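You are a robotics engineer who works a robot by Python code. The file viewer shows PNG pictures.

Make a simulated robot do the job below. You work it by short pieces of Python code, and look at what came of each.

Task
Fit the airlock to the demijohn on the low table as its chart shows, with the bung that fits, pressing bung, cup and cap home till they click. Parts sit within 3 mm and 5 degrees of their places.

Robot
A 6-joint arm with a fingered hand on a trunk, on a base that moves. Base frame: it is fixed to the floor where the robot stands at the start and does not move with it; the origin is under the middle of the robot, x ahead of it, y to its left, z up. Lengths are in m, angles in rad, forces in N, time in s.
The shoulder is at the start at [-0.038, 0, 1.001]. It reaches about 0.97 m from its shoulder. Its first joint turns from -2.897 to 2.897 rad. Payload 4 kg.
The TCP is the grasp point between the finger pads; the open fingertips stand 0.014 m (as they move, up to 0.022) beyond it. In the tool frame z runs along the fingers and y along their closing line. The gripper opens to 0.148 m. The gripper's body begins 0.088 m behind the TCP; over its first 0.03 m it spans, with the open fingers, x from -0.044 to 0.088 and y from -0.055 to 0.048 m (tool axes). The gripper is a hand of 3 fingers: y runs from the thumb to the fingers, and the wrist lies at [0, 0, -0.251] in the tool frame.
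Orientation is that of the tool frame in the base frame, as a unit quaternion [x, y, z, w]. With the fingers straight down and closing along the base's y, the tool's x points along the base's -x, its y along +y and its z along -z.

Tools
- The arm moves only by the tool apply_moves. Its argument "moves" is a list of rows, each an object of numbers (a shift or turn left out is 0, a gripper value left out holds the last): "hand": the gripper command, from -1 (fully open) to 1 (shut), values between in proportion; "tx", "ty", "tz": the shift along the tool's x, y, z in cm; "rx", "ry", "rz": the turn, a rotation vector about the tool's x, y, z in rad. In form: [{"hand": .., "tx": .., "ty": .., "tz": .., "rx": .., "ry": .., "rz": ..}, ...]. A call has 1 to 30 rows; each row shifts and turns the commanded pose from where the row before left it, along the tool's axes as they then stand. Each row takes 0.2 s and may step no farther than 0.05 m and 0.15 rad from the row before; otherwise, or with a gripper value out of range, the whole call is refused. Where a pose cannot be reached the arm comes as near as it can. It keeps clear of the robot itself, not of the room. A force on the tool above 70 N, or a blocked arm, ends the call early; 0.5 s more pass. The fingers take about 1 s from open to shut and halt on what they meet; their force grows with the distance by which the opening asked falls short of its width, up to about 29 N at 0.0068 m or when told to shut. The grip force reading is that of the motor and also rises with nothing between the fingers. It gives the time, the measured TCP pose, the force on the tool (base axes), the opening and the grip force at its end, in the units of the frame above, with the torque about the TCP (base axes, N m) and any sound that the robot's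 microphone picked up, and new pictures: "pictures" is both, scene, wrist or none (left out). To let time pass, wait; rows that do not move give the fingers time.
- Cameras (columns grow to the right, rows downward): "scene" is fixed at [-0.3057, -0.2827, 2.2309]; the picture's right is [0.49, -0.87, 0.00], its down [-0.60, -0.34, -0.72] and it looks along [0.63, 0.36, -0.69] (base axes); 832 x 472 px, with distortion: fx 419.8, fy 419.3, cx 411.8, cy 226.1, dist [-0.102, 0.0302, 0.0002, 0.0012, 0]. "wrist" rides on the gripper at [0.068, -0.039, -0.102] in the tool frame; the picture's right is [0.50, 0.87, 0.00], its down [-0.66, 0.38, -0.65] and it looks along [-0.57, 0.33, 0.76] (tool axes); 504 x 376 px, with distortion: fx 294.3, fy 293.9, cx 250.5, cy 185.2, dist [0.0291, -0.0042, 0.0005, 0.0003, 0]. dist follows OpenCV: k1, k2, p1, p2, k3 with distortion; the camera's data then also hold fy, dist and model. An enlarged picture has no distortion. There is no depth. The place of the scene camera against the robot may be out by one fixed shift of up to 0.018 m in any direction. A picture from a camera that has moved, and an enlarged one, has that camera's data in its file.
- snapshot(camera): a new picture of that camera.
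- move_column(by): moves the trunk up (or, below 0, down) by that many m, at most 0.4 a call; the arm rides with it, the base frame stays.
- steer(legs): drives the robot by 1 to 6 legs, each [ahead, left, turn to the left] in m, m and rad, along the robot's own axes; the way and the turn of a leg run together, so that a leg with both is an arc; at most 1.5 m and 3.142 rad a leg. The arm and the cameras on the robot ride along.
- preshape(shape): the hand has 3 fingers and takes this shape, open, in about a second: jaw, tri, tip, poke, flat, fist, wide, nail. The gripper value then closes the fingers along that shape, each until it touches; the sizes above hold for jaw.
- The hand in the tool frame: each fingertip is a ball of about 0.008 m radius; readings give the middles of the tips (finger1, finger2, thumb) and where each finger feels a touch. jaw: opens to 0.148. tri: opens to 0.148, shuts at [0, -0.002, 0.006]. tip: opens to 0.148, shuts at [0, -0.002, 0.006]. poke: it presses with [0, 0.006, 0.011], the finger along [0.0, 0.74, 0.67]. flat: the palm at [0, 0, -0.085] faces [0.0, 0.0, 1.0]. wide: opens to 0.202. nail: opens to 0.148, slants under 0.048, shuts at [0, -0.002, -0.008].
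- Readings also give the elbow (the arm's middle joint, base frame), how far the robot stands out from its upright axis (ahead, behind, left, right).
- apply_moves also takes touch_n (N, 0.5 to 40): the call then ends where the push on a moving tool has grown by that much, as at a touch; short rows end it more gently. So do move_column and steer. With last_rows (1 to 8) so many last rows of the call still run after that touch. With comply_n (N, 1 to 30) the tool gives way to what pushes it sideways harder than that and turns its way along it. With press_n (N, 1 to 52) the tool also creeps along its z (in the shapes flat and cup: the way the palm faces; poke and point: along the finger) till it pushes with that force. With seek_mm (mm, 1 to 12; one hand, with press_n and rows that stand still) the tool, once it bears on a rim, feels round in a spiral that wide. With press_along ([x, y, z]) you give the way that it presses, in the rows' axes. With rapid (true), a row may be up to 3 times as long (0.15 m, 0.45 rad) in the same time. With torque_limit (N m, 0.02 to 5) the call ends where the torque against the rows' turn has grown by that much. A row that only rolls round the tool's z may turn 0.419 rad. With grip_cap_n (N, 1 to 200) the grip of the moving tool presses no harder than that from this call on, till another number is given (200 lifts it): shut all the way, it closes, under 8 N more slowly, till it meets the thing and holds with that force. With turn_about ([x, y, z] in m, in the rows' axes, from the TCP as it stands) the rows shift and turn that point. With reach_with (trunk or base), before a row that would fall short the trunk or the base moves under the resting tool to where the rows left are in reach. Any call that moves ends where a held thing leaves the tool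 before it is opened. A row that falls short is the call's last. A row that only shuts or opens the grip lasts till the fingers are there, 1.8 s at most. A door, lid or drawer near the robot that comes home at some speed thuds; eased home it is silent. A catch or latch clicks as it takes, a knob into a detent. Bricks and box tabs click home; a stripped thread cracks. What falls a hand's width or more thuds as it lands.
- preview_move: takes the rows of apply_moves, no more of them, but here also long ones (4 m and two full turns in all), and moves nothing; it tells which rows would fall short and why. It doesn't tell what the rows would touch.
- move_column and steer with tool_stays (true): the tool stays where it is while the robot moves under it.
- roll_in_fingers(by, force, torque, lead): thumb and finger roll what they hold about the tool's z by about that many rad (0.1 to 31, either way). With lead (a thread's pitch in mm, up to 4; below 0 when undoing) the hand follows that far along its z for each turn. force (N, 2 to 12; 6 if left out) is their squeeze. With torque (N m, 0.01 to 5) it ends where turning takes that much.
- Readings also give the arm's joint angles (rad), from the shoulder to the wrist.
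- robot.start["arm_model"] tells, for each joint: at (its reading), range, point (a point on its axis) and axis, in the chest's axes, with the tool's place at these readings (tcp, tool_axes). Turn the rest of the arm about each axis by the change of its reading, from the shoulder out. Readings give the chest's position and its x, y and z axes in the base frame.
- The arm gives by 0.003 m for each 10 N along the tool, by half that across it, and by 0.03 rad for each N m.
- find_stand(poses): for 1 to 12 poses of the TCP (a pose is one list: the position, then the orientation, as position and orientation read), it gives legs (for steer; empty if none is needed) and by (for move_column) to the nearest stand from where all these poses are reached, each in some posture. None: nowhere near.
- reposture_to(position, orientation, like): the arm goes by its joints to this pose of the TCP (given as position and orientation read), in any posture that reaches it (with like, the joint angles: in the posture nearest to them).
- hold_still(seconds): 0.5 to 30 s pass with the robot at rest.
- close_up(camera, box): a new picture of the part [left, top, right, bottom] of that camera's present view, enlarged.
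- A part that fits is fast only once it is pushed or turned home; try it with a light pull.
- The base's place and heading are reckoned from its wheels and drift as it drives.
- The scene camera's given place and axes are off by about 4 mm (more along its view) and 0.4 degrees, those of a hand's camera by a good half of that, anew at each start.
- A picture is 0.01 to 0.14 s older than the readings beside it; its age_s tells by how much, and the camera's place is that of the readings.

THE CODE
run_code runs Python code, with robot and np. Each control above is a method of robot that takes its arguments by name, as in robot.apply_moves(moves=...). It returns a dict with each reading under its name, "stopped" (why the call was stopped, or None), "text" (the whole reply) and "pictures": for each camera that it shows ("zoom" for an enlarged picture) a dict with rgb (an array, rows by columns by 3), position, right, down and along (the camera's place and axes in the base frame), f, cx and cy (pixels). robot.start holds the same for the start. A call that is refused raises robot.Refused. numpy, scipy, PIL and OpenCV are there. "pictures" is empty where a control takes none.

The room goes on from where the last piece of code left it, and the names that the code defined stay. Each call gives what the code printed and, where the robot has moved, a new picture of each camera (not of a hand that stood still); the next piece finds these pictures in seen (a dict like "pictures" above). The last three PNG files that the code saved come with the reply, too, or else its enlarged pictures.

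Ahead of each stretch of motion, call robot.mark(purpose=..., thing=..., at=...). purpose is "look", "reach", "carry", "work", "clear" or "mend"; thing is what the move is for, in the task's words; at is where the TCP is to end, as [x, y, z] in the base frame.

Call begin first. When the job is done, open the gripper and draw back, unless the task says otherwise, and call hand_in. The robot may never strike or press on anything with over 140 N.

Request:
begin()

```text
The code runs in /workdir/runs/start0.
clock: 0.0
position: [0.3284, 0.1075, 1.0361]
orientation: [0.0, 1.0, 0.0, 0.0]
force: [0.2, 0.0, 0.5]
moment: [-0.02, 0.01, 0.02]
grip_width: 0.1476
gripper_force: 0.1
shape: jaw
fingertips: [[0.0703, 0.0412, 0.006], [-0.0714, 0.0411, 0.0063], [-0.0001, -0.0821, 0.0061]]
joint angles: [-0.34, -0.169, 0.0, 1.916, -0.07, 1.208, -1.211]
elbow: [0.0109, -0.0057, 1.3739]
trunk travel left (down, up): [-0.15, 0.167]
robot x, y, heading: [0.0012, -0.0015, -0.0]
stands out: [0.411, 0.316, 0.358, 0.26]
chest position: [-0.0665, -0.0004, 1.0077]
chest axes: [[0.9806, 0.0, -0.196], [0.0, 1.0, 0.0], [0.196, 0.0, 0.9806]]
at 0 s; pictures: scene, wrist
```

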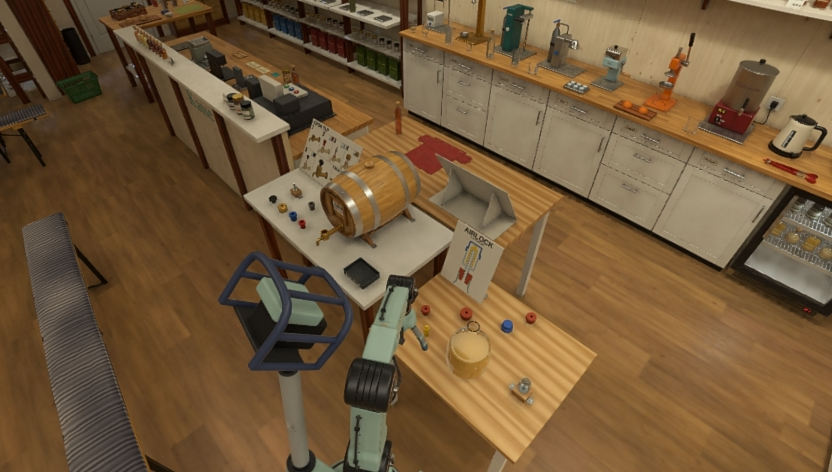

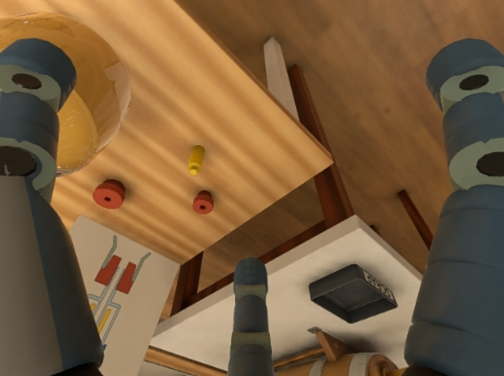

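```python
from PIL import Image
import cv2
print(robot.start.keys())
print(robot.start['arm_model'])
for k,v in robot.start['pictures'].items():
    print(k,{a:b for a,b in v.items() if a!='rgb'})
def save(p,name):
    Image.fromarray(p['rgb']).save(name)
Z={}
for n,b in dict(chart=[425,215,515,305],parts=[410,290,550,410]).items():
    r=robot.close_up(camera='scene',box=b)
    Z[n]=r['pictures']['zoom']
    print({a:b for a,b in Z[n].items() if a!='rgb'},Z[n]['rgb'].shape)
    save(Z[n],n+'.png')
```

```text
dict_keys(['stopped', 'text', 'clock', 'position', 'orientation', 'force', 'moment', 'grip_width', 'gripper_force', 'shape', 'fingertips', 'joint angles', 'elbow', 'trunk travel left (down, up)', 'robot x, y, heading', 'stands out', 'chest position', 'chest axes', 'pictures', 'arm_model'])
{'at': [-0.33999, -0.16877, 0.0, 1.9162, -0.06999, 1.20847, -1.21196], 'range': [[-2.86234, 2.86234], [-1.46608, 2.05949], [0.0, 0.0], [0.03491, 2.56563], [-2.86234, 2.86234], [-2.00713, 2.00713], [-3.00197, 3.00197]], 'point': [[0.03, 0.0, -0.1675], [0.03, 0.0, 0.0], [0.0122, -0.0063, 0.1107], [0.0061, -0.0085, 0.3755], [0.115, 0.0301, 0.3935], [0.3331, 0.1072, 0.3521], [0.3468, 0.1072, 0.2835]], 'axis': [[0.0, 0.0, -1.0], [-0.3335, 0.9427, 0.0], [0.0, 0.0, 0.0], [-0.3335, 0.9427, 0.0], [0.9281, 0.3283, -0.1758], [-0.3443, 0.9363, -0.0689], [0.1961, 0.0, -0.9806]], 'slides': [False, False, False, False, False, False, False], 'tcp': [0.3823, 0.1072, 0.1063], 'tool_axes': [[-0.9806, 0.0001, -0.1961], [0.0001, 1.0, 0.0], [0.1961, 0.0, -0.9806]]}
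scene {'position': array([-0.3057, -0.2827,  2.2309]), 'right': array([ 0.4949, -0.8689,  0.    ]), 'down': array([-0.6015, -0.3426, -0.7216]), 'along': array([ 0.6271,  0.3571, -0.6923]), 'f': 419.8, 'cx': 411.8, 'cy': 226.1, 'fy': 419.3, 'dist': array([-0.102 ,  0.0302,  0.0002,  0.0012,  0.    ]), 'model': 'radial', 'age_s': 0.111}
wrist {'position': array([0.2606, 0.0679, 1.1381]), 'right': array([-4.986e-01,  8.669e-01, -5.000e-04]), 'down': array([0.6553, 0.3773, 0.6544]), 'along': array([ 0.5674,  0.326 , -0.7562]), 'f': 294.3, 'cx': 250.5, 'cy': 185.2, 'fy': 293.9, 'dist': array([ 0.0291, -0.0042,  0.0005,  0.0003,  0.    ]), 'model': 'radial', 'age_s': 0.034}
{'position': array([-0.3057, -0.2827,  2.2309]), 'right': array([ 0.4949, -0.8689,  0.    ]), 'down': array([-0.6015, -0.3426, -0.7216]), 'along': array([ 0.6271,  0.3571, -0.6923]), 'f': 2189.2, 'cx': 110.1, 'cy': 58.0, 'age_s': 0.111} (474, 832, 3)
{'position': array([-0.3057, -0.2827,  2.2309]), 'right': array([ 0.4949, -0.8689,  0.    ]), 'down': array([-0.6015, -0.3426, -0.7216]), 'along': array([ 0.6271,  0.3571, -0.6923]), 'f': 1586.0, 'cx': 151.1, 'cy': -242.3, 'age_s': 0.111} (474, 832, 3)
at 0 s; pictures: chart.png, parts.png
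```

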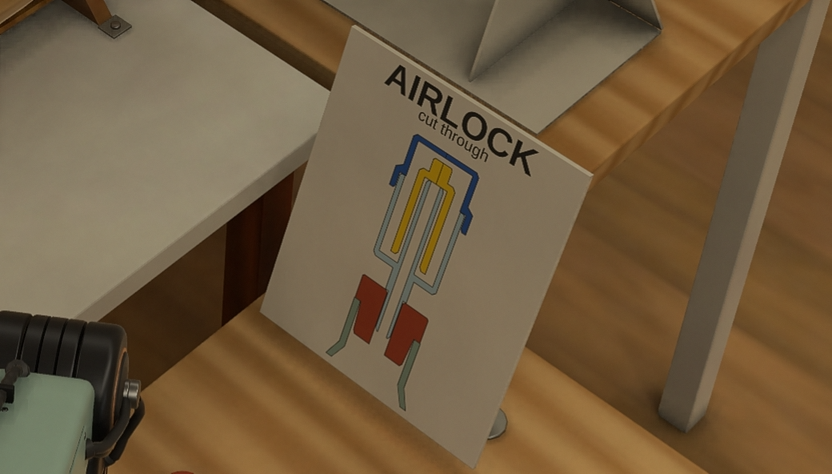

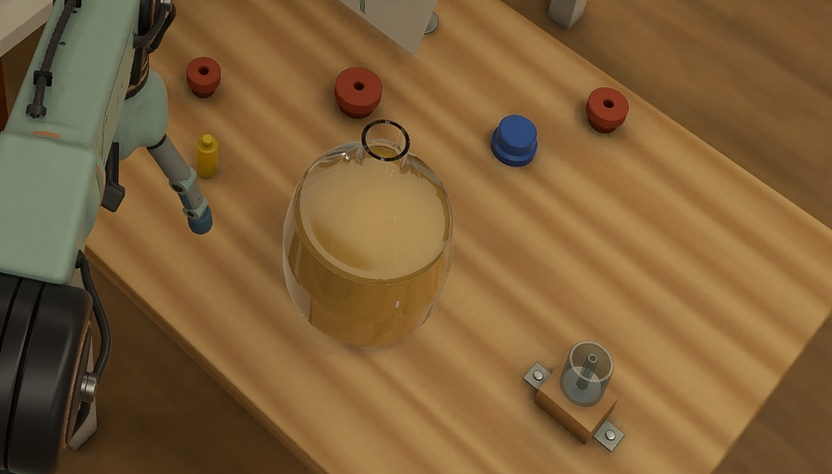

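```python
def zoom(cam,cx,cy,w,name=None):
    H,W=(472,832) if cam=='scene' else (376,504)
    h=w*H/W
    r=robot.close_up(camera=cam,box=[cx-w/2,cy-h/2,cx+w/2,cy+h/2])
    p=r['pictures']['zoom']
    if name: save(p,name+'.png')
    print(name,{a:b for a,b in p.items() if a in('f','cx','cy')},p['rgb'].shape)
    return p
Z['chart2']=zoom('scene',470,268,110,'chart2')
Z['a']=zoom('scene',450,322,100,'a')
Z['b']=zoom('scene',500,322,100,'b')
```

```text
chart2 {'f': 3146.6, 'cx': -24.2, 'cy': -80.2} (474, 832, 3)
a {'f': 3415.4, 'cx': 101.6, 'cy': -551.6} (474, 832, 3)
b {'f': 3367.4, 'cx': -302.3, 'cy': -543.9} (474, 832, 3)
at 0 s; pictures: chart2.png, a.png, b.png
```

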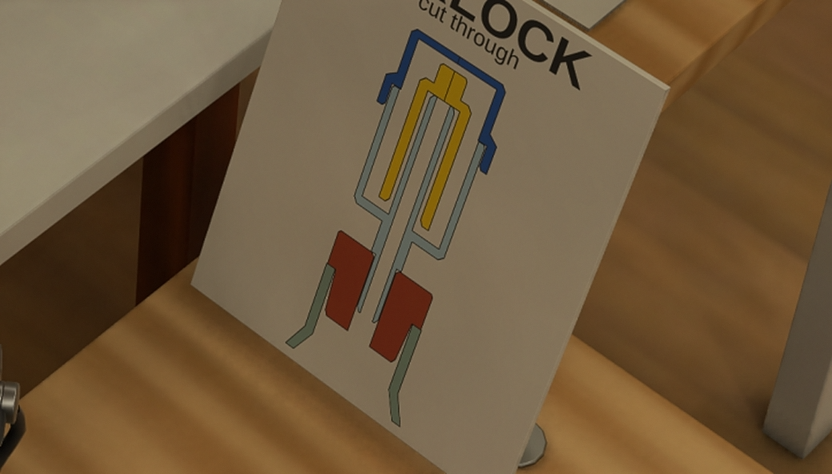

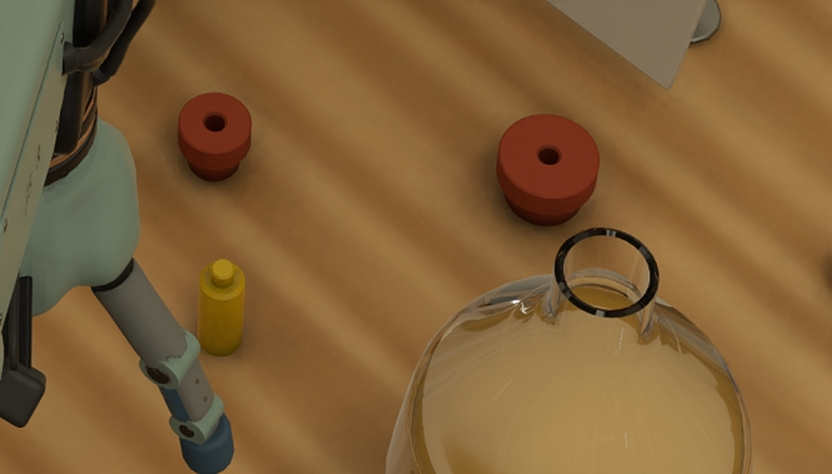

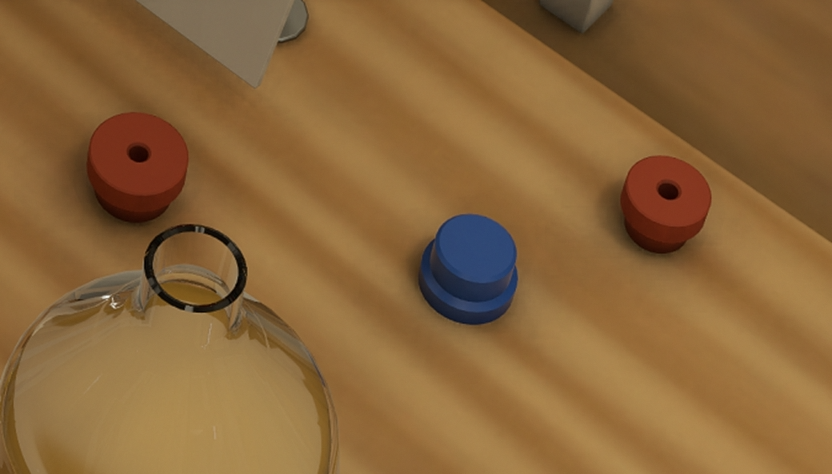

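```python
Z['c']=zoom('scene',520,388,90,'c')
Z['d']=zoom('scene',470,350,120,'d')
Z['w1']=zoom('wrist',160,180,168,'w1')
```

```text
c {'f': 3585.6, 'cx': -531.7, 'cy': -1181.0} (474, 832, 3)
d {'f': 2799.7, 'cx': 20.0, 'cy': -603.3} (474, 832, 3)
w1 {'f': 883.0, 'cx': 521.2, 'cy': 203.7} (376, 504, 3)
at 0 s; pictures: c.png, d.png, w1.png
```

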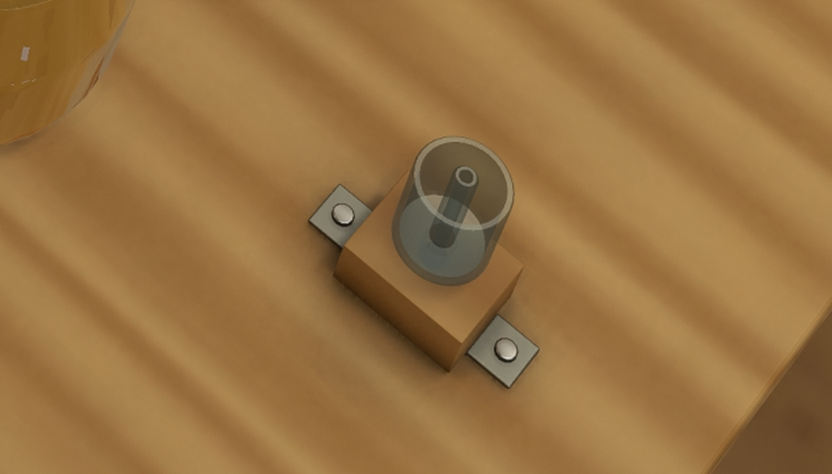

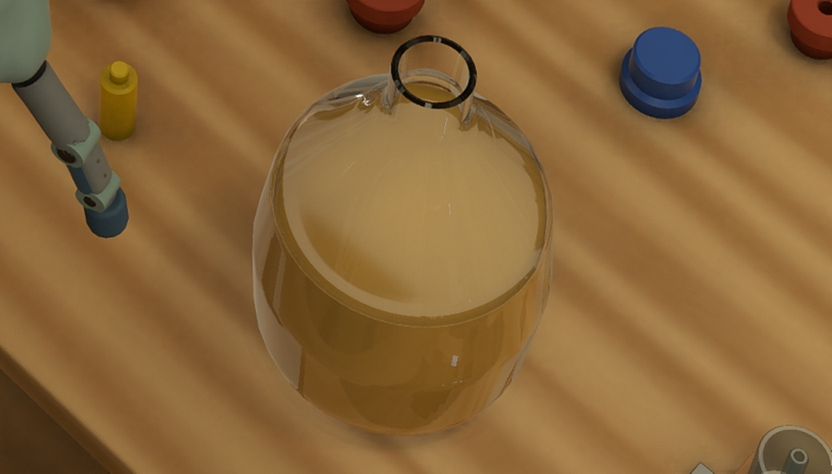

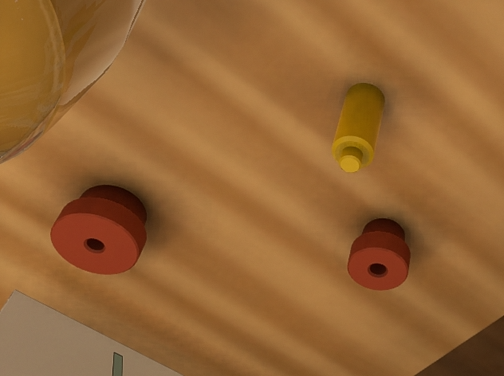

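```python
from scipy.spatial.transform import Rotation as R
from scipy.optimize import least_squares
np.set_printoptions(precision=4,suppress=True)
def ray(p,u,v):
    if 'dist' in p and p.get('dist') is not None:
        K=np.array([[p['f'],0,p['cx']],[0,p.get('fy',p['f']),p['cy']],[0,0,1]])
        x,y=cv2.undistortPoints(np.array([[[u,v]]],float),K,np.array(p['dist']))[0,0]
    else:
        x,y=(u-p['cx'])/p['f'],(v-p['cy'])/p['f']
    d=np.array(p['along'])+x*np.array(p['right'])+y*np.array(p['down'])
    return np.array(p['position']),d/np.linalg.norm(d)
def proj(p,X):
    X=np.atleast_2d(X)-p['position']
    c=np.stack([X@p['right'],X@p['down'],X@p['along']],1)
    if 'dist' in p and p.get('dist') is not None:
        K=np.array([[p['f'],0,p['cx']],[0,p.get('fy',p['f']),p['cy']],[0,0,1]])
        return cv2.projectPoints(c,np.zeros(3),np.zeros(3),K,np.array(p['dist']))[0][:,0]
    return np.stack([c[:,0]/c[:,2]*p['f']+p['cx'],c[:,1]/c[:,2]*p['f']+p['cy']],1)
def tri(*obs):
    A=np.zeros((3,3));b=np.zeros(3);rs=[]
    for p,u,v in obs:
        o,d=ray(p,u,v);M=np.eye(3)-np.outer(d,d);A+=M;b+=M@o;rs.append((o,M))
    X=np.linalg.solve(A,b)
    return X,[round(float(np.linalg.norm(M@(X-o))),4) for o,M in rs]
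def onz(p,u,v,z):
    o,d=ray(p,u,v);return o+d*(z-o[2])/d[2]
print(tri((Z['a'],214.5,122),(Z['w1'],377.5,269)))
print(tri((Z['a'],548.5,155),(Z['w1'],94,245)))
print(tri((Z['a'],222,269),(Z['w1'],349,163)))
print(tri((Z['a'],668,88),(Z['w1'],15,291)))
```

```text
(array([0.598 , 0.1686, 0.7947]), [0.0024, 0.0024])
(array([0.6905, 0.024 , 0.7609]), [0.0064, 0.0064])
(array([0.5102, 0.119 , 0.8241]), [0.0052, 0.0052])
(array([ 0.7656, -0.0111,  0.7524]), [0.0067, 0.0067])
at 0 s; pictures: none, as the robot has not moved
```

```python
S0=robot.start['pictures']['scene'];W0=robot.start['pictures']['wrist']
print('thumb',proj(Z['a'],[0.3284,0.1075-0.0821,1.030]))
for z in (0.70,0.73,0.76):
    print('z',z)
    for n,(u,v) in dict(cR=(596,353),cN=(514,461),cL=(392,352)).items(): print(n,onz(S0,u,v,z))
    print('wcorner',onz(W0,332,160,z),'w2',onz(W0,181,263,z))
    print('chartL',onz(Z['chart2'],191,285,z),onz(W0,83,215,z), 'chartR',onz(Z['a'],668,88,z),onz(Z['w1'],15,291,z))
    print('med',onz(Z['b'],668,190,z+.03),'cap',onz(Z['b'],476,247,z+.03),'cup',onz(Z['c'],464,183,z+.1))
print(onz(W0,272,40,0))
Z['w2']=zoom('wrist',290,130,252,'w2')
Z['t']=zoom('scene',480,380,320,'t')
```

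```text
thumb [[219.2037 416.6216]]
z 0.7
cR [ 0.8017 -0.5178  0.7   ]
cN [ 0.2488 -0.3662  0.7   ]
cL [0.4021 0.2126 0.7   ]
wcorner [0.4621 0.3554 0.7   ] w2 [0.9044 0.2342 0.7   ]
chartL [0.8604 0.2261 0.7   ] [ 0.841  -0.0116  0.7   ] chartR [ 0.798  -0.0073  0.7   ] [ 0.8425 -0.0168  0.7   ]
med [ 0.8225 -0.2261  0.73  ] cap [ 0.7396 -0.1507  0.73  ] cup [ 0.4872 -0.3042  0.8   ]
z 0.73
cR [ 0.78   -0.5132  0.73  ]
cN [ 0.238  -0.3646  0.73  ]
cL [0.3882 0.2029 0.73  ]
wcorner [0.4483 0.3358 0.73  ] w2 [0.8603 0.2228 0.73  ]
chartL [0.8376 0.2161 0.73  ] [ 0.8013 -0.0062  0.73  ] chartR [ 0.7764 -0.0127  0.73  ] [ 0.8026 -0.011   0.73  ]
med [ 0.8    -0.2272  0.76  ] cap [ 0.7187 -0.1533  0.76  ] cup [ 0.4705 -0.3037  0.83  ]
z 0.76
cR [ 0.7583 -0.5086  0.76  ]
cN [ 0.2271 -0.3629  0.76  ]
cL [0.3743 0.1932 0.76  ]
wcorner [0.4345 0.3161 0.76  ] w2 [0.8162 0.2114 0.76  ]
chartL [0.8147 0.2061 0.76  ] [ 0.7615 -0.0007  0.76  ] chartR [ 0.7547 -0.0181  0.76  ] [ 0.7628 -0.0052  0.76  ]
med [ 0.7774 -0.2283  0.79  ] cap [ 0.6979 -0.156   0.79  ] cup [ 0.4539 -0.3033  0.86  ]
[0.4819 0.283  0.    ]
w2 {'f': 591.9, 'cx': 173.7, 'cy': 298.2} (376, 504, 3)
t {'f': 1014.8, 'cx': 239.7, 'cy': -153.5} (474, 832, 3)
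at 0 s; pictures: w2.png, t.png
```

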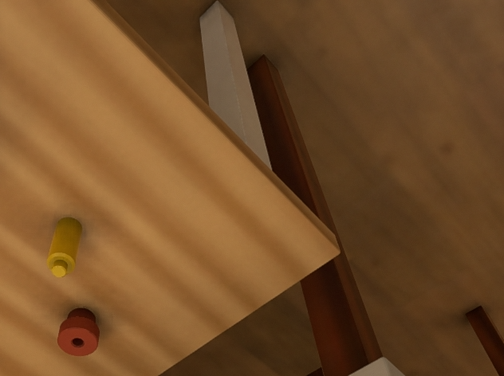

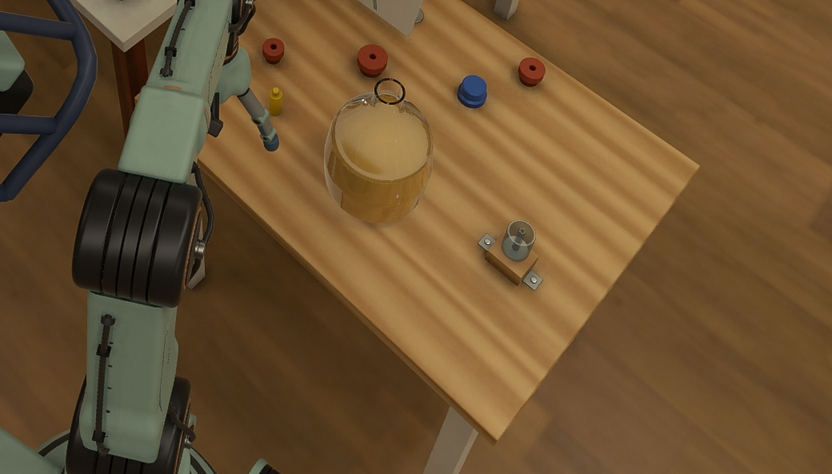

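```python
def shifted(p,s):
    q=dict(p);q['position']=np.array(p['position'])+s;return q
th=np.array([0.3284,0.1075-0.0821,1.030])
o,d=ray(Z['a'],207,452); s=(th-o)-d*((th-o)@d); print(s)
SH=s
sz=lambda n:shifted(Z[n],SH)
print(tri((sz('a'),214.5,122),(Z['w1'],377.5,269)))
print(tri((sz('a'),548.5,155),(Z['w1'],94,245)))
print(tri((sz('a'),222,269),(Z['w1'],349,163)))
print(tri((sz('a'),668,88),(Z['w1'],15,291)))
for z in (0.95,0.98,1.01,1.04):
    c=onz(sz('d'),433.5,72,z); dep=(c-Z['d']['position'])@Z['d']['along']; print(z,c,85/2800*dep)
for z in (0.72,0.75):
    print(onz(sz('d'),385,345,z))
```

```text
[0.0123 0.0015 0.0067]
(array([0.6413, 0.1837, 0.7513]), [0.0005, 0.0005])
(array([0.714 , 0.0259, 0.745 ]), [0.0014, 0.0014])
(array([0.5494, 0.1308, 0.7794]), [0.0008, 0.0008])
(array([ 0.788 , -0.0103,  0.7396]), [0.0017, 0.0017])
0.95 [ 0.5317 -0.064   0.95  ] 0.04523093403007532
0.98 [ 0.5124 -0.0691  0.98  ] 0.04417965693559771
1.01 [ 0.4932 -0.0741  1.01  ] 0.043128379841120085
1.04 [ 0.474  -0.0792  1.04  ] 0.042077102746642475
[ 0.4971 -0.0742  0.72  ]
[ 0.4814 -0.0783  0.75  ]
at 0 s; pictures: none, as the robot has not moved
```

```python
P=dict(med=onz(sz('b'),668,190,0.75),cap=onz(sz('b'),476,247,0.75),cup=onz(sz('c'),464,183,0.82),bell=np.array([0.549,0.131,0.779]),neck=np.array([0.5,-0.072,1.0]))
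print(P)
for n,(u,v) in dict(cR=(698,166),cN=(497,438),cL=(200,158)).items(): print(n,onz(sz('t'),u,v,0.72))
print('leg',onz(sz('t'),197,288,0.0))
q=[0,1,0,0]
poses=[list(P['med'])+q,list(P['cap'])+q,list(P['cup'])+q,list(P['bell'])+q,[0.5,-0.072,1.02]+q,[0.5,-0.072,1.17]+q]
r=robot.find_stand(poses=[[float(x) for x in p] for p in poses]);print(r['text'])
for p in poses:
    r=robot.find_stand(poses=[[float(x) for x in p]]);print(r['text'])
Z['r']=zoom('scene',330,360,400,'r')
```

```text
{'med': array([ 0.8249, -0.2251,  0.75  ]), 'cap': array([ 0.7427, -0.1504,  0.75  ]), 'cup': array([ 0.4921, -0.3025,  0.82  ]), 'bell': array([0.549, 0.131, 0.779]), 'neck': array([ 0.5  , -0.072,  1.   ])}
cR [ 0.798  -0.5175  0.72  ]
cN [ 0.2548 -0.367   0.72  ]
cL [0.4093 0.1936 0.72  ]
leg [0.4729 0.2627 0.    ]
legs: [[0.3, 0.0, 0.0]]
by: 0.1
legs: [[0.3, 0.0, 0.0]]
by: -0.1
legs: [[0.225, 0.0, 0.0]]
by: 0.0
legs: [[0.075, 0.0, 0.0]]
by: 0.0
legs: [[0.075, 0.0, 0.0]]
by: 0.0
legs: []
by: 0.1
legs: [[0.075, 0.0, 0.0]]
by: 0.1
Traceback (most recent call last):
  File "code7", line 11, in <module>
    Z['r']=zoom('scene',330,360,400,'r')
           ~~~~^^^^^^^^^^^^^^^^^^^^^^^^^
  File "code2", line 5, in zoom
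    r=robot.close_up(camera=cam,box=[cx-w/2,cy-h/2,cx+w/2,cy+h/2])
Refused: 473.46153846153845 is not a number from 0 to 472
at 0 s; pictures: scene, wrist
```

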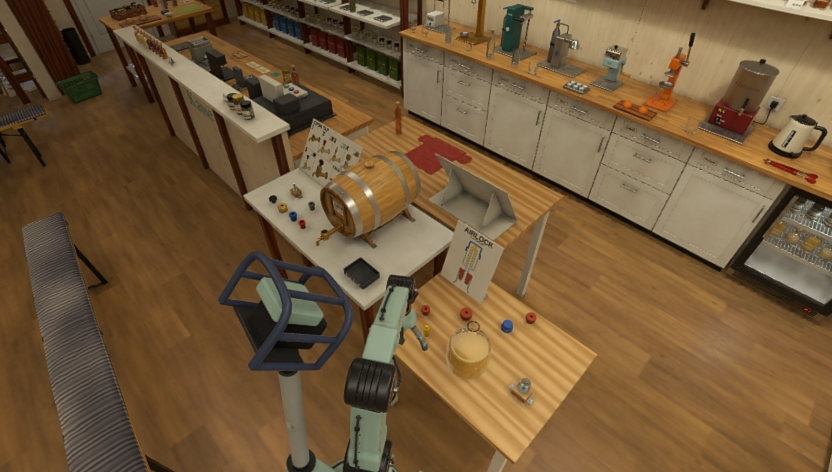

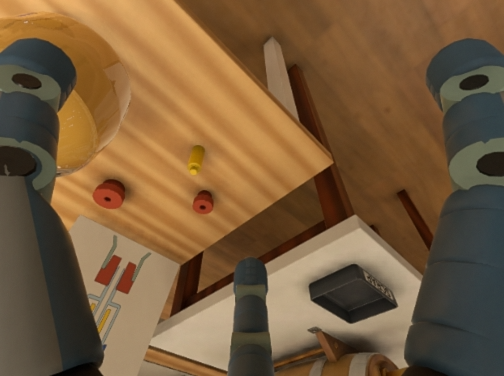

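```python
Z['r']=zoom('scene',340,355,400,'r')
st=robot.start
def prev(target,Rt=None,cur=None):
    p0=np.array(st['position']);R0=R.from_quat(st['orientation'])
    d=R0.inv().apply(np.array(target)-p0)*100
    rv=(R0.inv()*Rt).as_rotvec() if Rt is not None else np.zeros(3)
    r=robot.preview_move(moves=[dict(tx=float(d[0]),ty=float(d[1]),tz=float(d[2]),rx=float(rv[0]),ry=float(rv[1]),rz=float(rv[2]))])
    return r['text']
for x in (0.55,0.6,0.63,0.66,0.7,0.825):
    print(x,prev([x,-0.2,0.745]))
```

```text
r {'f': 812.7, 'cx': 569.4, 'cy': -30.0} (474, 832, 3)
0.55 every row is in reach
fingertips at the last pose, as now bent (base frame): [[0.479, -0.159, 0.739], [0.621, -0.159, 0.739], [0.55, -0.282, 0.739]]
0.6 every row is in reach
fingertips at the last pose, as now bent (base frame): [[0.529, -0.159, 0.739], [0.671, -0.159, 0.739], [0.6, -0.282, 0.739]]
0.63 every row is in reach
fingertips at the last pose, as now bent (base frame): [[0.559, -0.159, 0.739], [0.701, -0.159, 0.739], [0.63, -0.282, 0.739]]
0.66 every row is in reach
fingertips at the last pose, as now bent (base frame): [[0.589, -0.159, 0.739], [0.731, -0.159, 0.739], [0.66, -0.282, 0.739]]
0.7 would fall short: row 1 (row 1: the arm is stretched; short by 0.052 m and 0.0 rad; no clear posture reaches the last pose from here; it does with the base 0.1 m ahead and 0.0 to the left; it does with the tool turned by [0.0, -0.524, 0.0] rad about the base axes; with reach_with the robot looks for a place from which the rows are in reach)
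fingertips at the last pose, as now bent (base frame): [[0.629, -0.159, 0.739], [0.771, -0.159, 0.739], [0.7, -0.282, 0.739]]
0.825 would fall short: row 1 (row 1: the arm is stretched; short by 0.199 m and 0.0 rad; no clear posture reaches the last pose from here; it does with the base 0.3 m ahead and 0.0 to the left; with reach_with the robot looks for a place from which the rows are in reach)
fingertips at the last pose, as now bent (base frame): [[0.754, -0.159, 0.739], [0.896, -0.159, 0.739], [0.825, -0.282, 0.739]]
at 0 s; pictures: scene, wrist, r.png
```

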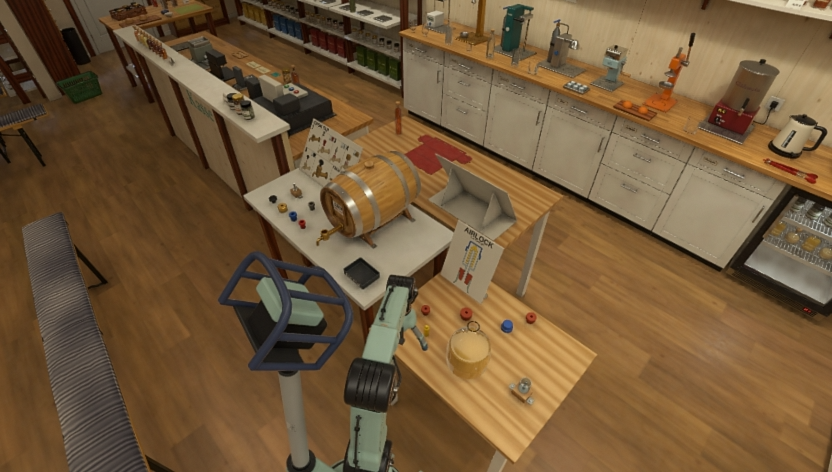

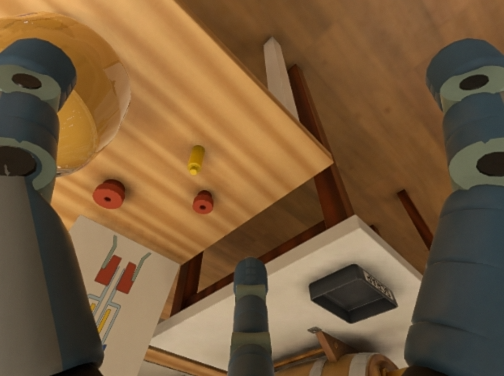

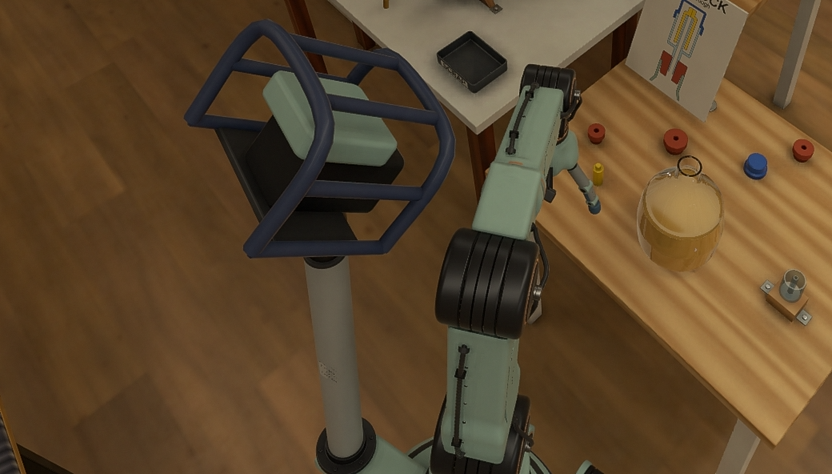

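```python
Z['r2']=zoom('scene',410,420,180,'r2')
Z['r3']=zoom('scene',490,430,140,'r3')
for z in (0.1,0.2,0.3,0.5,0.7,0.8):
    print(z,onz(sz('r'),590,466,z))
```

```text
r2 {'f': 1801.8, 'cx': 425.2, 'cy': -620.7} (474, 832, 3)
r3 {'f': 2265.0, 'cx': -23.4, 'cy': -900.6} (474, 832, 3)
0.1 [ 0.221  -0.0435  0.1   ]
0.2 [ 0.1969 -0.0546  0.2   ]
0.3 [ 0.1728 -0.0657  0.3   ]
0.5 [ 0.1247 -0.088   0.5   ]
0.7 [ 0.0766 -0.1102  0.7   ]
0.8 [ 0.0525 -0.1213  0.8   ]
at 0 s; pictures: r2.png, r3.png
```

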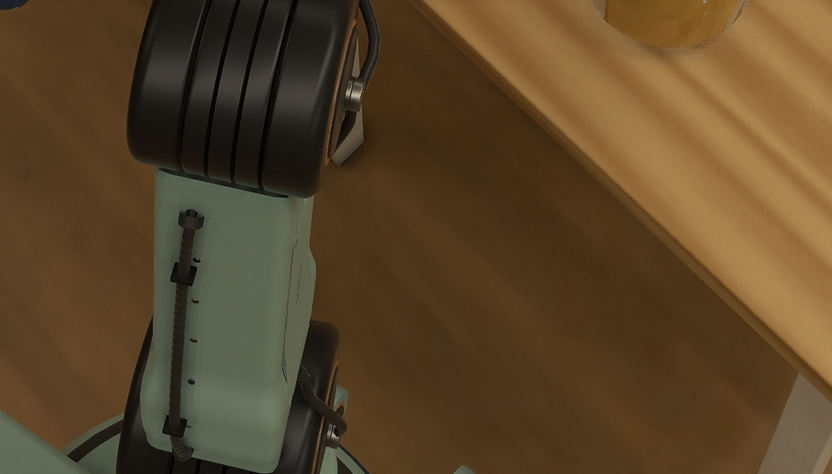

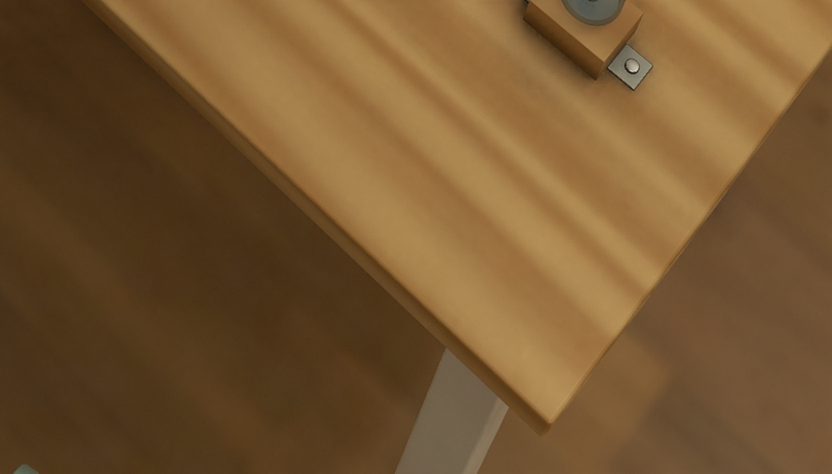

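```python
S0s=shifted(S0,SH)
for u in (280,320,360,400,420,450,480,500):
    print(u,[onz(S0s,u,471,z)[:2] for z in (0.0,0.15,0.3)])
nv=np.array([0.964,-0.266,0]);tv=np.array([0.266,0.964,0])
# right leg
for (u,v) in [(447,348),(397,473),(497,403),(465,473),(508,407),(477,473)]:
    o,d=ray(sz('r3'),u,v); 
    print((u,v),[ (round(float(X@nv),3),round(float(X@tv),3),round(X[2],2)) for X in [onz(sz('r3'),u,v,z) for z in (0.65,0.55,0.45)]])
for (u,v) in [(338,165),(363,143)]:
    X=onz(sz('r2'),u,v,0);print(X,X@nv,X@tv)
for (u,v) in [(200,17),(218,2),(234,17)]:
    X=onz(Z['w2'],u,v,0);print(X,X@nv,X@tv)
X=onz(Z['w2'],340,254,0.72);print(X,X@nv,X@tv)
AM=robot.start['arm_model']
def fk(qs,chest_p,chest_ax):
    T=np.eye(4);pts=[]
    for i in range(7):
        ax=np.array(AM['axis'][i]);pt=np.array(AM['point'][i])
        pts.append((T@np.r_[pt,1])[:3])
        if np.linalg.norm(ax)<.5: continue
        Rr=R.from_rotvec(ax/np.linalg.norm(ax)*(qs[i]-AM['at'][i])).as_matrix()
        M=np.eye(4);M[:3,:3]=Rr;M[:3,3]=pt-Rr@pt
        T=T@M
    tcp=(T@np.r_[AM['tcp'],1])[:3]; ta=T[:3,:3]@np.array(AM['tool_axes']).T
    C=np.array(chest_ax).T
    return [C@p+chest_p for p in pts],C@tcp+chest_p,C@ta
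print(fk(st['joint angles'],np.array(st['chest position']),st['chest axes']))
```

```text
280 [array([-0.1004,  0.5755]), array([-0.1134,  0.5181]), array([-0.1263,  0.4607])]
320 [array([0.0022, 0.4059]), array([-0.0177,  0.3599]), array([-0.0375,  0.3138])]
360 [array([0.1025, 0.2368]), array([0.076 , 0.2021]), array([0.0494, 0.1673])]
400 [array([0.2009, 0.0675]), array([0.1678, 0.0442]), array([0.1346, 0.0208])]
420 [array([ 0.2494, -0.0173]), array([ 0.213, -0.035]), array([ 0.1766, -0.0527])]
450 [array([ 0.3215, -0.145 ]), array([ 0.2803, -0.1541]), array([ 0.239 , -0.1632])]
480 [array([ 0.3928, -0.2734]), array([ 0.3468, -0.2739]), array([ 0.3008, -0.2744])]
500 [array([ 0.44  , -0.3595]), array([ 0.3909, -0.3542]), array([ 0.3417, -0.349 ])]
(447, 348) [(0.356, -0.212, np.float64(0.65)), (0.391, -0.203, np.float64(0.55)), (0.427, -0.195, np.float64(0.45))]
(397, 473) [(0.276, -0.233, np.float64(0.65)), (0.307, -0.226, np.float64(0.55)), (0.337, -0.218, np.float64(0.45))]
(497, 403) [(0.352, -0.254, np.float64(0.65)), (0.388, -0.248, np.float64(0.55)), (0.423, -0.242, np.float64(0.45))]
(465, 473) [(0.306, -0.263, np.float64(0.65)), (0.338, -0.257, np.float64(0.55)), (0.371, -0.252, np.float64(0.45))]
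(508, 407) [(0.355, -0.26, np.float64(0.65)), (0.391, -0.254, np.float64(0.55)), (0.426, -0.249, np.float64(0.45))]
(477, 473) [(0.311, -0.268, np.float64(0.65)), (0.344, -0.263, np.float64(0.55)), (0.377, -0.258, np.float64(0.45))]
[0.4641 0.2738 0.    ] 0.3745244078909736 0.38735846793310136
[0.5026 0.261  0.    ] 0.41507207059409995 0.3853200089031859
[0.5101 0.2655 0.    ] 0.4211014516864074 0.39162087818772784
[0.4729 0.2801 0.    ] 0.3813666598207085 0.39582134726623286
[0.4795 0.3186 0.    ] 0.37752435163003434 0.43468477717742776
[0.4571 0.349  0.72  ] 0.34777928265891894 0.4580300730116912
([array([-0.0699, -0.0004,  0.8376]), array([-0.0371, -0.0004,  1.0018]), array([-0.0329, -0.0067,  1.1139]), array([ 0.013 , -0.0089,  1.3747]), array([0.1233, 0.0297, 1.3711]), array([0.3291, 0.1068, 1.2878]), array([0.3292, 0.1068, 1.2179])], array([0.3294, 0.1069, 1.0372]), array([[-1.    ,  0.0011,  0.0009],
       [ 0.0011,  1.    ,  0.0003],
       [-0.0009,  0.0003, -1.    ]]))
at 0 s; pictures: none, as the robot has not moved
```

```python
LAST=robot.start
def show(r):
    global LAST
    LAST=r
    keys=['stopped','clock','position','orientation','force','moment','grip_width','gripper_force','fingertips']
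    print(r['text'] if r.get('stopped') else '\n'.join(l for l in r['text'].split('\n') if not l.startswith(('chest','stands','shape','trunk'))))
    return r
def Rdown(yaw): return R.from_euler('z',yaw)*R.from_quat([0,1,0,0])
def hv(w): return float(np.clip(1-2*w/0.148,-1,1))
def mkrows(wps,Rt=None,hand=None,h0=None,vmax=0.04,wmax=0.12,n=None,r0=None,ease=True,blend=0.04):
    r0=r0 or LAST
    p0=np.array(r0['position']);R0=R.from_quat(r0['orientation'])
    pts=[p0]+[np.array(w,float) for w in wps]
    # polyline with rounded corners
    path=[pts[0]]
    for i in range(1,len(pts)-1):
        a,b,c=pts[i-1],pts[i],pts[i+1]
        l1,l2=np.linalg.norm(b-a),np.linalg.norm(c-b)
        d1=min(blend,l1*0.5);d2=min(blend,l2*0.5)
        A=b+(a-b)*d1/l1;C=b+(c-b)*d2/l2
        for s in np.linspace(0,1,12): path.append((1-s)**2*A+2*s*(1-s)*b+s*s*C)
    path.append(pts[-1]);path=np.array(path)
    L=np.r_[0,np.cumsum(np.linalg.norm(np.diff(path,axis=0),axis=1))]
    Rt=Rt if Rt is not None else R0
    rv=(R0.inv()*Rt).as_rotvec()
    def prof(n):
        if not ease or n<3: return np.linspace(0,1,n+1)
        w=np.minimum(1,np.minimum(np.arange(n)+0.8,n-np.arange(n)-0.4)/2.2)
        return np.r_[0,np.cumsum(w)]/w.sum()
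    if n is None:
        n=1
        while np.diff(prof(n)).max()*max(L[-1]/vmax,np.linalg.norm(rv)/wmax)>1: n+=1
    s=prof(n);rows=[];pp,Rp=p0,R0
    for k in range(1,n+1):
        p=np.array([np.interp(s[k]*L[-1],L,path[:,j]) for j in range(3)]) if L[-1]>0 else p0
        Rk=R0*R.from_rotvec(rv*s[k])
        d=Rp.inv().apply(p-pp)*100;w=(Rp.inv()*Rk).as_rotvec()
        row=dict(tx=float(d[0]),ty=float(d[1]),tz=float(d[2]),rx=float(w[0]),ry=float(w[1]),rz=float(w[2]))
        if hand is not None: row['hand']=float(hand if h0 is None else h0+(hand-h0)*min(1,s[k]*1.5))
        rows.append(row);pp,Rp=p,Rk
    return rows
def go(wps,Rt=None,hand=None,h0=None,vmax=0.04,n=None,ease=True,blend=0.04,wmax=0.12,**kw):
    rows=mkrows(wps,Rt,hand,h0,vmax,wmax,n=n,ease=ease,blend=blend)
    return show(robot.apply_moves(moves=rows,**kw))
robot.mark(purpose='reach',thing='the bung that fits',at=[0.31,-0.02,1.13])
r=go([[0.31,-0.02,1.13]],Rdown(0),pictures='both')
V={};V[1]=r['pictures']['wrist']
```

```text
clock: 1.7
position: [0.3107, -0.0195, 1.1296]
orientation: [0.0, 1.0, 0.001, 0.001]
force: [0.1, 0.9, -0.2]
moment: [0.01, 0.0, 0.01]
grip_width: 0.1476
gripper_force: 0.1
fingertips: [[0.0703, 0.0412, 0.006], [-0.0714, 0.0411, 0.0063], [-0.0001, -0.0821, 0.0061]]
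joint angles: [0.079, -0.297, 0.0, 1.768, 0.017, 1.471, -1.649]
elbow: [-0.0367, 0.0048, 1.3775]
joints allow a turn about the tool's z of: [4.538, -1.222]
robot x, y, heading: [0.0012, -0.0015, -0.0]
at 2 s; pictures: scene, wrist
```

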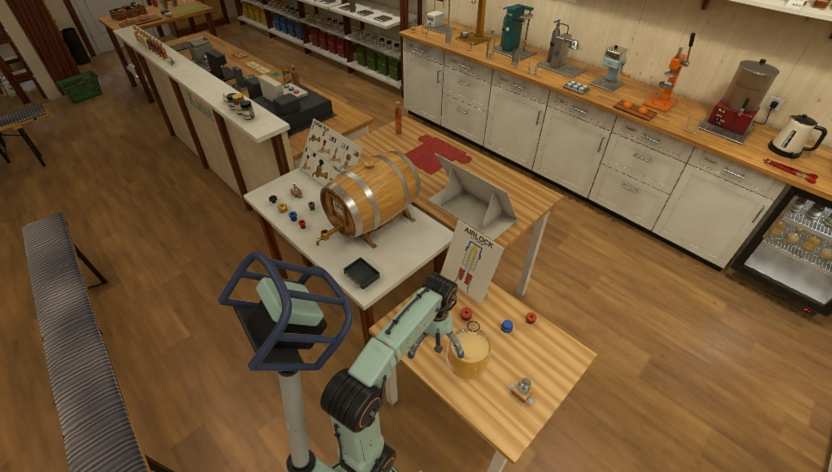

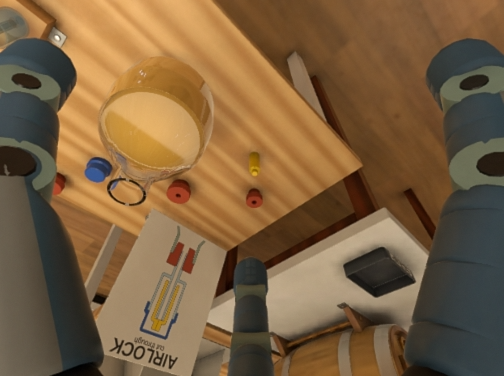

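```python
Z['v1a']=zoom('wrist',125,180,150,'v1a')
Z['v1b']=zoom('wrist',215,180,150,'v1b')
Z['v1c']=zoom('wrist',165,285,200,'v1c')
```

```text
v1a {'f': 990.0, 'cx': 670.1, 'cy': 205.6} (376, 504, 3)
v1b {'f': 988.6, 'cx': 370.6, 'cy': 205.6} (376, 504, 3)
v1c {'f': 748.7, 'cx': 467.0, 'cy': -63.4} (376, 504, 3)
at 2 s; pictures: v1a.png, v1b.png, v1c.png
```

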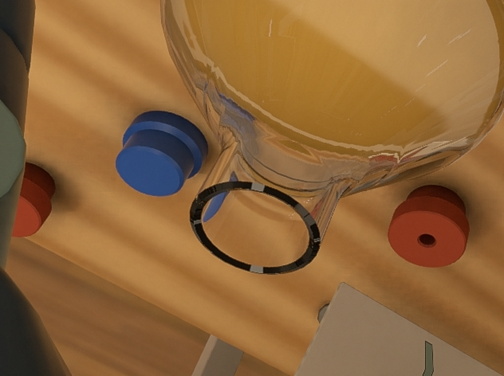

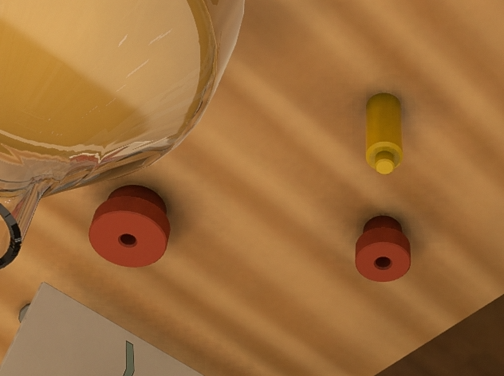

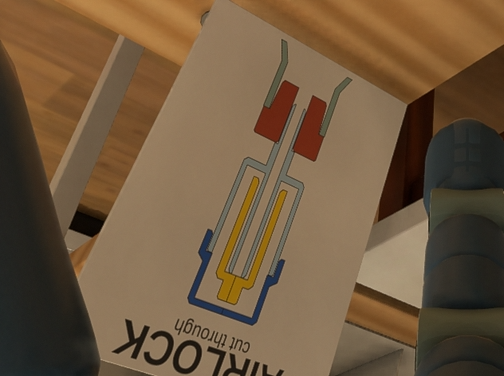

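```python
print('small',tri((Z['v1b'],383,262.5),(Z['w1'],377.5,269)))
print('large',tri((Z['v1b'],127.5,239.5),(Z['w1'],94,245)))
print('bell',tri((Z['v1b'],385,165.5),(Z['w1'],349,163)))
print('chartR',tri((Z['v1b'],44,282),(Z['w1'],15,291)))
print('small',tri((Z['v1b'],383,262.5),(Z['w1'],377.5,269),(sz('a'),214.5,122)))
print('large',tri((Z['v1b'],127.5,239.5),(Z['w1'],94,245),(sz('a'),548.5,155)))
print('bell',tri((Z['v1b'],385,165.5),(Z['w1'],349,163),(sz('a'),222,269)))
print('neck',tri((Z['v1a'],256,227.5),(sz('a'),607,272)))
print('cap',tri((Z['v1a'],150,169),(sz('b'),476,247)))
def circ(c,r,n=90,ax=None):
    a=np.linspace(0,2*np.pi,n,endpoint=False)
    P_=np.stack([r*np.cos(a),r*np.sin(a),0*a],1)
    if ax is not None: P_=ax.apply(P_)
    return np.array(c)+P_
def overlay(p,curves,name,scale=2,crop=None):
    im=cv2.resize(p['rgb'],None,fx=scale,fy=scale,interpolation=cv2.INTER_CUBIC).copy()
    for c in curves:
        for u,v in proj(p,c):
            cv2.circle(im,(int(round((u+.5)*scale-.5)),int(round((v+.5)*scale-.5))),1,(0,255,0),-1)
    if crop is not None:
        l,t,r_,b=[int(x*scale) for x in crop];im=im[t:b,l:r_]
    Image.fromarray(im).save(name+'.png')
# chart rectification from the scene picture
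A=Z['chart']
BL=onz(sz('chart'),261,312,0.72);BR=onz(sz('chart'),474,467,0.72)
wd=np.linalg.norm(BR-BL);ex=(BR-BL)/wd
def onplane(p,u,v,p0,n):
    o,d=ray(p,u,v);return o+d*((p0-o)@n)/(d@n)
TL=onplane(sz('chart'),351,28,BL,ex);TR=onplane(sz('chart'),589,177,BR,ex)
print(BL,BR,TL,TR,wd,np.linalg.norm(TL-BL),np.linalg.norm(TR-BR))
ht=(np.linalg.norm(TL-BL)+np.linalg.norm(TR-BR))/2
k=3000
c4=np.array([BL,BR,TR,TL])
H=cv2.getPerspectiveTransform(np.float32([[261,312],[474,467],[589,177],[351,28]]),np.float32([[0,ht*k],[wd*k,ht*k],[wd*k,0],[0,0]]))
Image.fromarray(cv2.warpPerspective(A['rgb'],H,(int(wd*k),int(ht*k)),flags=cv2.INTER_CUBIC)).save('flat.png')
```

```text
small (array([0.6491, 0.1864, 0.7429]), [0.0006, 0.0006])
large (array([0.7179, 0.0263, 0.742 ]), [0.0007, 0.0007])
bell (array([0.5568, 0.1329, 0.7698]), [0.0008, 0.0008])
chartR (array([ 0.789 , -0.0094,  0.7394]), [0.0008, 0.0008])
small (array([0.6443, 0.1844, 0.7477]), [0.0009, 0.0009, 0.0007])
large (array([0.7143, 0.0258, 0.7448]), [0.0003, 0.0015, 0.0013])
bell (array([0.5534, 0.1318, 0.7735]), [0.0008, 0.0012, 0.001])
neck (array([ 0.5161, -0.0687,  0.9746]), [0.0002, 0.0002])
cap (array([ 0.7517, -0.1491,  0.7374]), [0.0003, 0.0003])
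[0.8632 0.2223 0.72  ] [ 0.802  -0.0085  0.72  ] [0.951  0.199  1.0065] [ 0.8889 -0.0315  1.0068] 0.23871357278375407 0.30059689043792054 0.3005315497355745
at 2 s; pictures: flat.png
```

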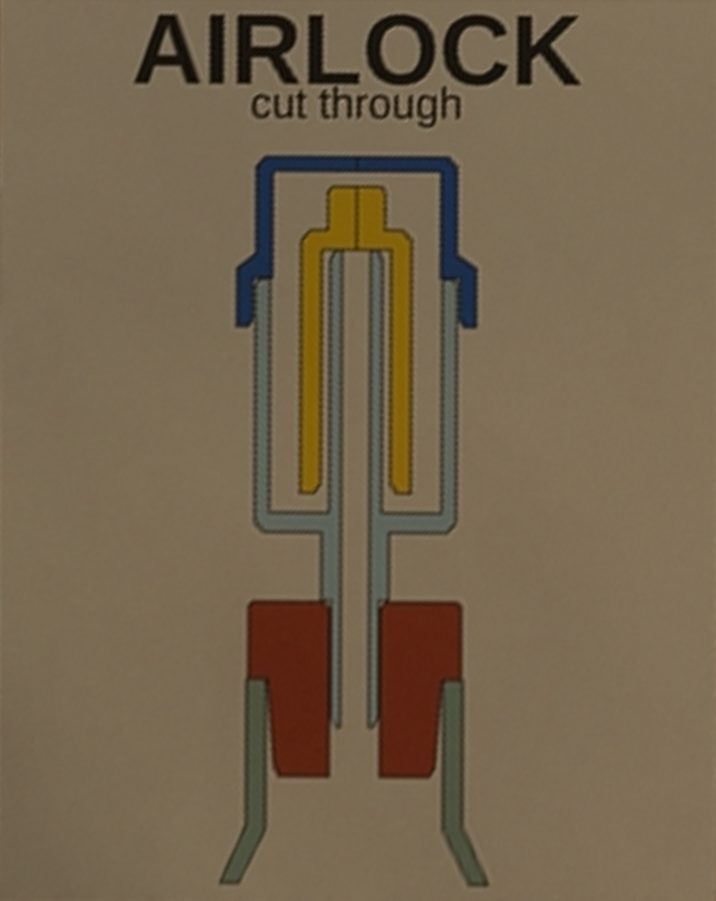

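```python
robot.mark(purpose='reach',thing='the bung that fits',at=[0.40,-0.06,1.13])
r=show(robot.steer(legs=[[0.10,0.06,-0.27]]))
print(r['stands out'],r['chest position'])
V[2]=robot.snapshot(camera='wrist')['pictures']['wrist']
Z['r4']=zoom('scene',400,400,250,'r4')
```

```text
clock: 3.3
position: [0.4037, -0.0539, 1.1305]
orientation: [0.129, 0.992, 0.0, 0.0]
force: [0.1, -0.8, 0.3]
moment: [0.0, 0.01, 0.0]
grip_width: 0.1476
gripper_force: 0.0
fingertips: [[0.0703, 0.0412, 0.006], [-0.0714, 0.0411, 0.0063], [-0.0001, -0.0821, 0.0061]]
joint angles: [0.075, -0.297, 0.0, 1.77, 0.016, 1.473, -1.646]
elbow: [0.0737, 0.0586, 1.3742]
robot x, y, heading: [0.1079, 0.0453, -0.257]
[0.393, 0.315, 0.358, 0.26] [0.043, 0.0629, 1.0075]
r4 {'f': 1305.0, 'cx': 455.8, 'cy': -322.8} (474, 832, 3)
at 3 s; pictures: scene, wrist, r4.png
```

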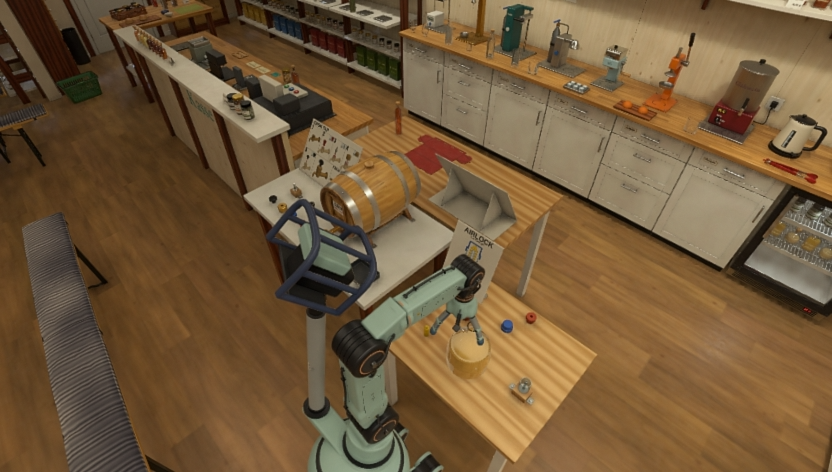

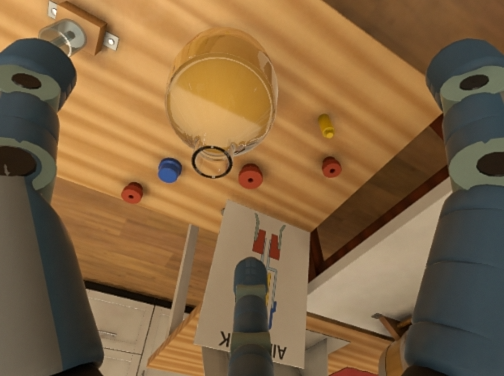

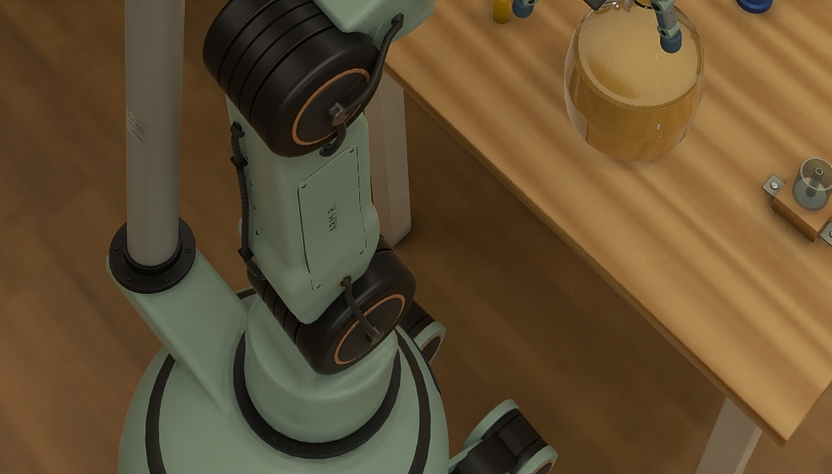

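```python
def b2w(X,pose): 
    return R.from_euler('z',pose[2]).apply(X)+[pose[0],pose[1],0]
def w2b(X,pose): 
    return R.from_euler('z',-pose[2]).apply(np.array(X)-[pose[0],pose[1],0])
pose0=[0.0012,-0.0015,0];pose1=r['robot x, y, heading']
f=lambda X:np.r_[proj(sz('r2'),b2w(X,pose0))[0]-[463,465],proj(sz('r4'),b2w(X,pose1))[0]-[510,400]]
s_=least_squares(f,[0.1,-0.1,0.4]);print(s_.x,s_.fun)
for z in (0.3,0.4,0.5,0.6,0.7):
    print(z,[w2b(onz(sz('r4'),u,v,z),pose1) for u,v in [(510,400),(557,455),(445,330)]])
for z in (0.65,0.7,0.75,0.8):
    print(z,[w2b(onz(sz('r4'),u,v,z),pose1) for u,v in [(118,460),(140,380),(420,350),(445,420),(449,465)]])
Z['v2a']=zoom('wrist',190,170,170,'v2a')
Z['v2b']=zoom('wrist',295,150,150,'v2b')
Z['v2c']=zoom('wrist',75,50,110,'v2c')
```

```text
[ 0.1748 -0.053   0.3097] [-0.6209  0.8231  1.1895 -0.9884]
0.3 [array([ 0.1754, -0.0508,  0.3   ]), array([ 0.1698, -0.1404,  0.3   ]), array([0.1777, 0.0759, 0.3   ])]
0.4 [array([ 0.1506, -0.0698,  0.4   ]), array([ 0.1453, -0.1547,  0.4   ]), array([0.1528, 0.0505, 0.4   ])]
0.5 [array([ 0.1258, -0.0887,  0.5   ]), array([ 0.1208, -0.1691,  0.5   ]), array([0.1279, 0.025 , 0.5   ])]
0.6 [array([ 0.101 , -0.1076,  0.6   ]), array([ 0.0963, -0.1834,  0.6   ]), array([ 0.103 , -0.0005,  0.6   ])]
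0.7 [array([ 0.0762, -0.1266,  0.7   ]), array([ 0.0718, -0.1977,  0.7   ]), array([ 0.078, -0.026,  0.7  ])]
0.65 [array([-0.2516,  0.1455,  0.65  ]), array([-0.1876,  0.1944,  0.65  ]), array([ 0.0551, -0.0081,  0.65  ]), array([ 0.0235, -0.0796,  0.65  ]), array([-0.0047, -0.1136,  0.65  ])]
0.7 [array([-0.2533,  0.1277,  0.7   ]), array([-0.1913,  0.1751,  0.7   ]), array([ 0.0437, -0.021 ,  0.7   ]), array([ 0.0132, -0.0902,  0.7   ]), array([-0.0142, -0.1232,  0.7   ])]
0.75 [array([-0.255,  0.11 ,  0.75 ]), array([-0.195 ,  0.1559,  0.75  ]), array([ 0.0324, -0.0339,  0.75  ]), array([ 0.0028, -0.1009,  0.75  ]), array([-0.0236, -0.1328,  0.75  ])]
0.8 [array([-0.2567,  0.0922,  0.8   ]), array([-0.1987,  0.1366,  0.8   ]), array([ 0.0211, -0.0468,  0.8   ]), array([-0.0075, -0.1116,  0.8   ]), array([-0.0331, -0.1424,  0.8   ])]
v2a {'f': 873.5, 'cx': 430.1, 'cy': 233.1} (376, 504, 3)
v2b {'f': 990.0, 'cx': 103.2, 'cy': 306.3} (376, 504, 3)
v2c {'f': 1360.9, 'cx': 1051.0, 'cy': 805.7} (376, 504, 3)
at 3 s; pictures: v2a.png, v2b.png, v2c.png
```

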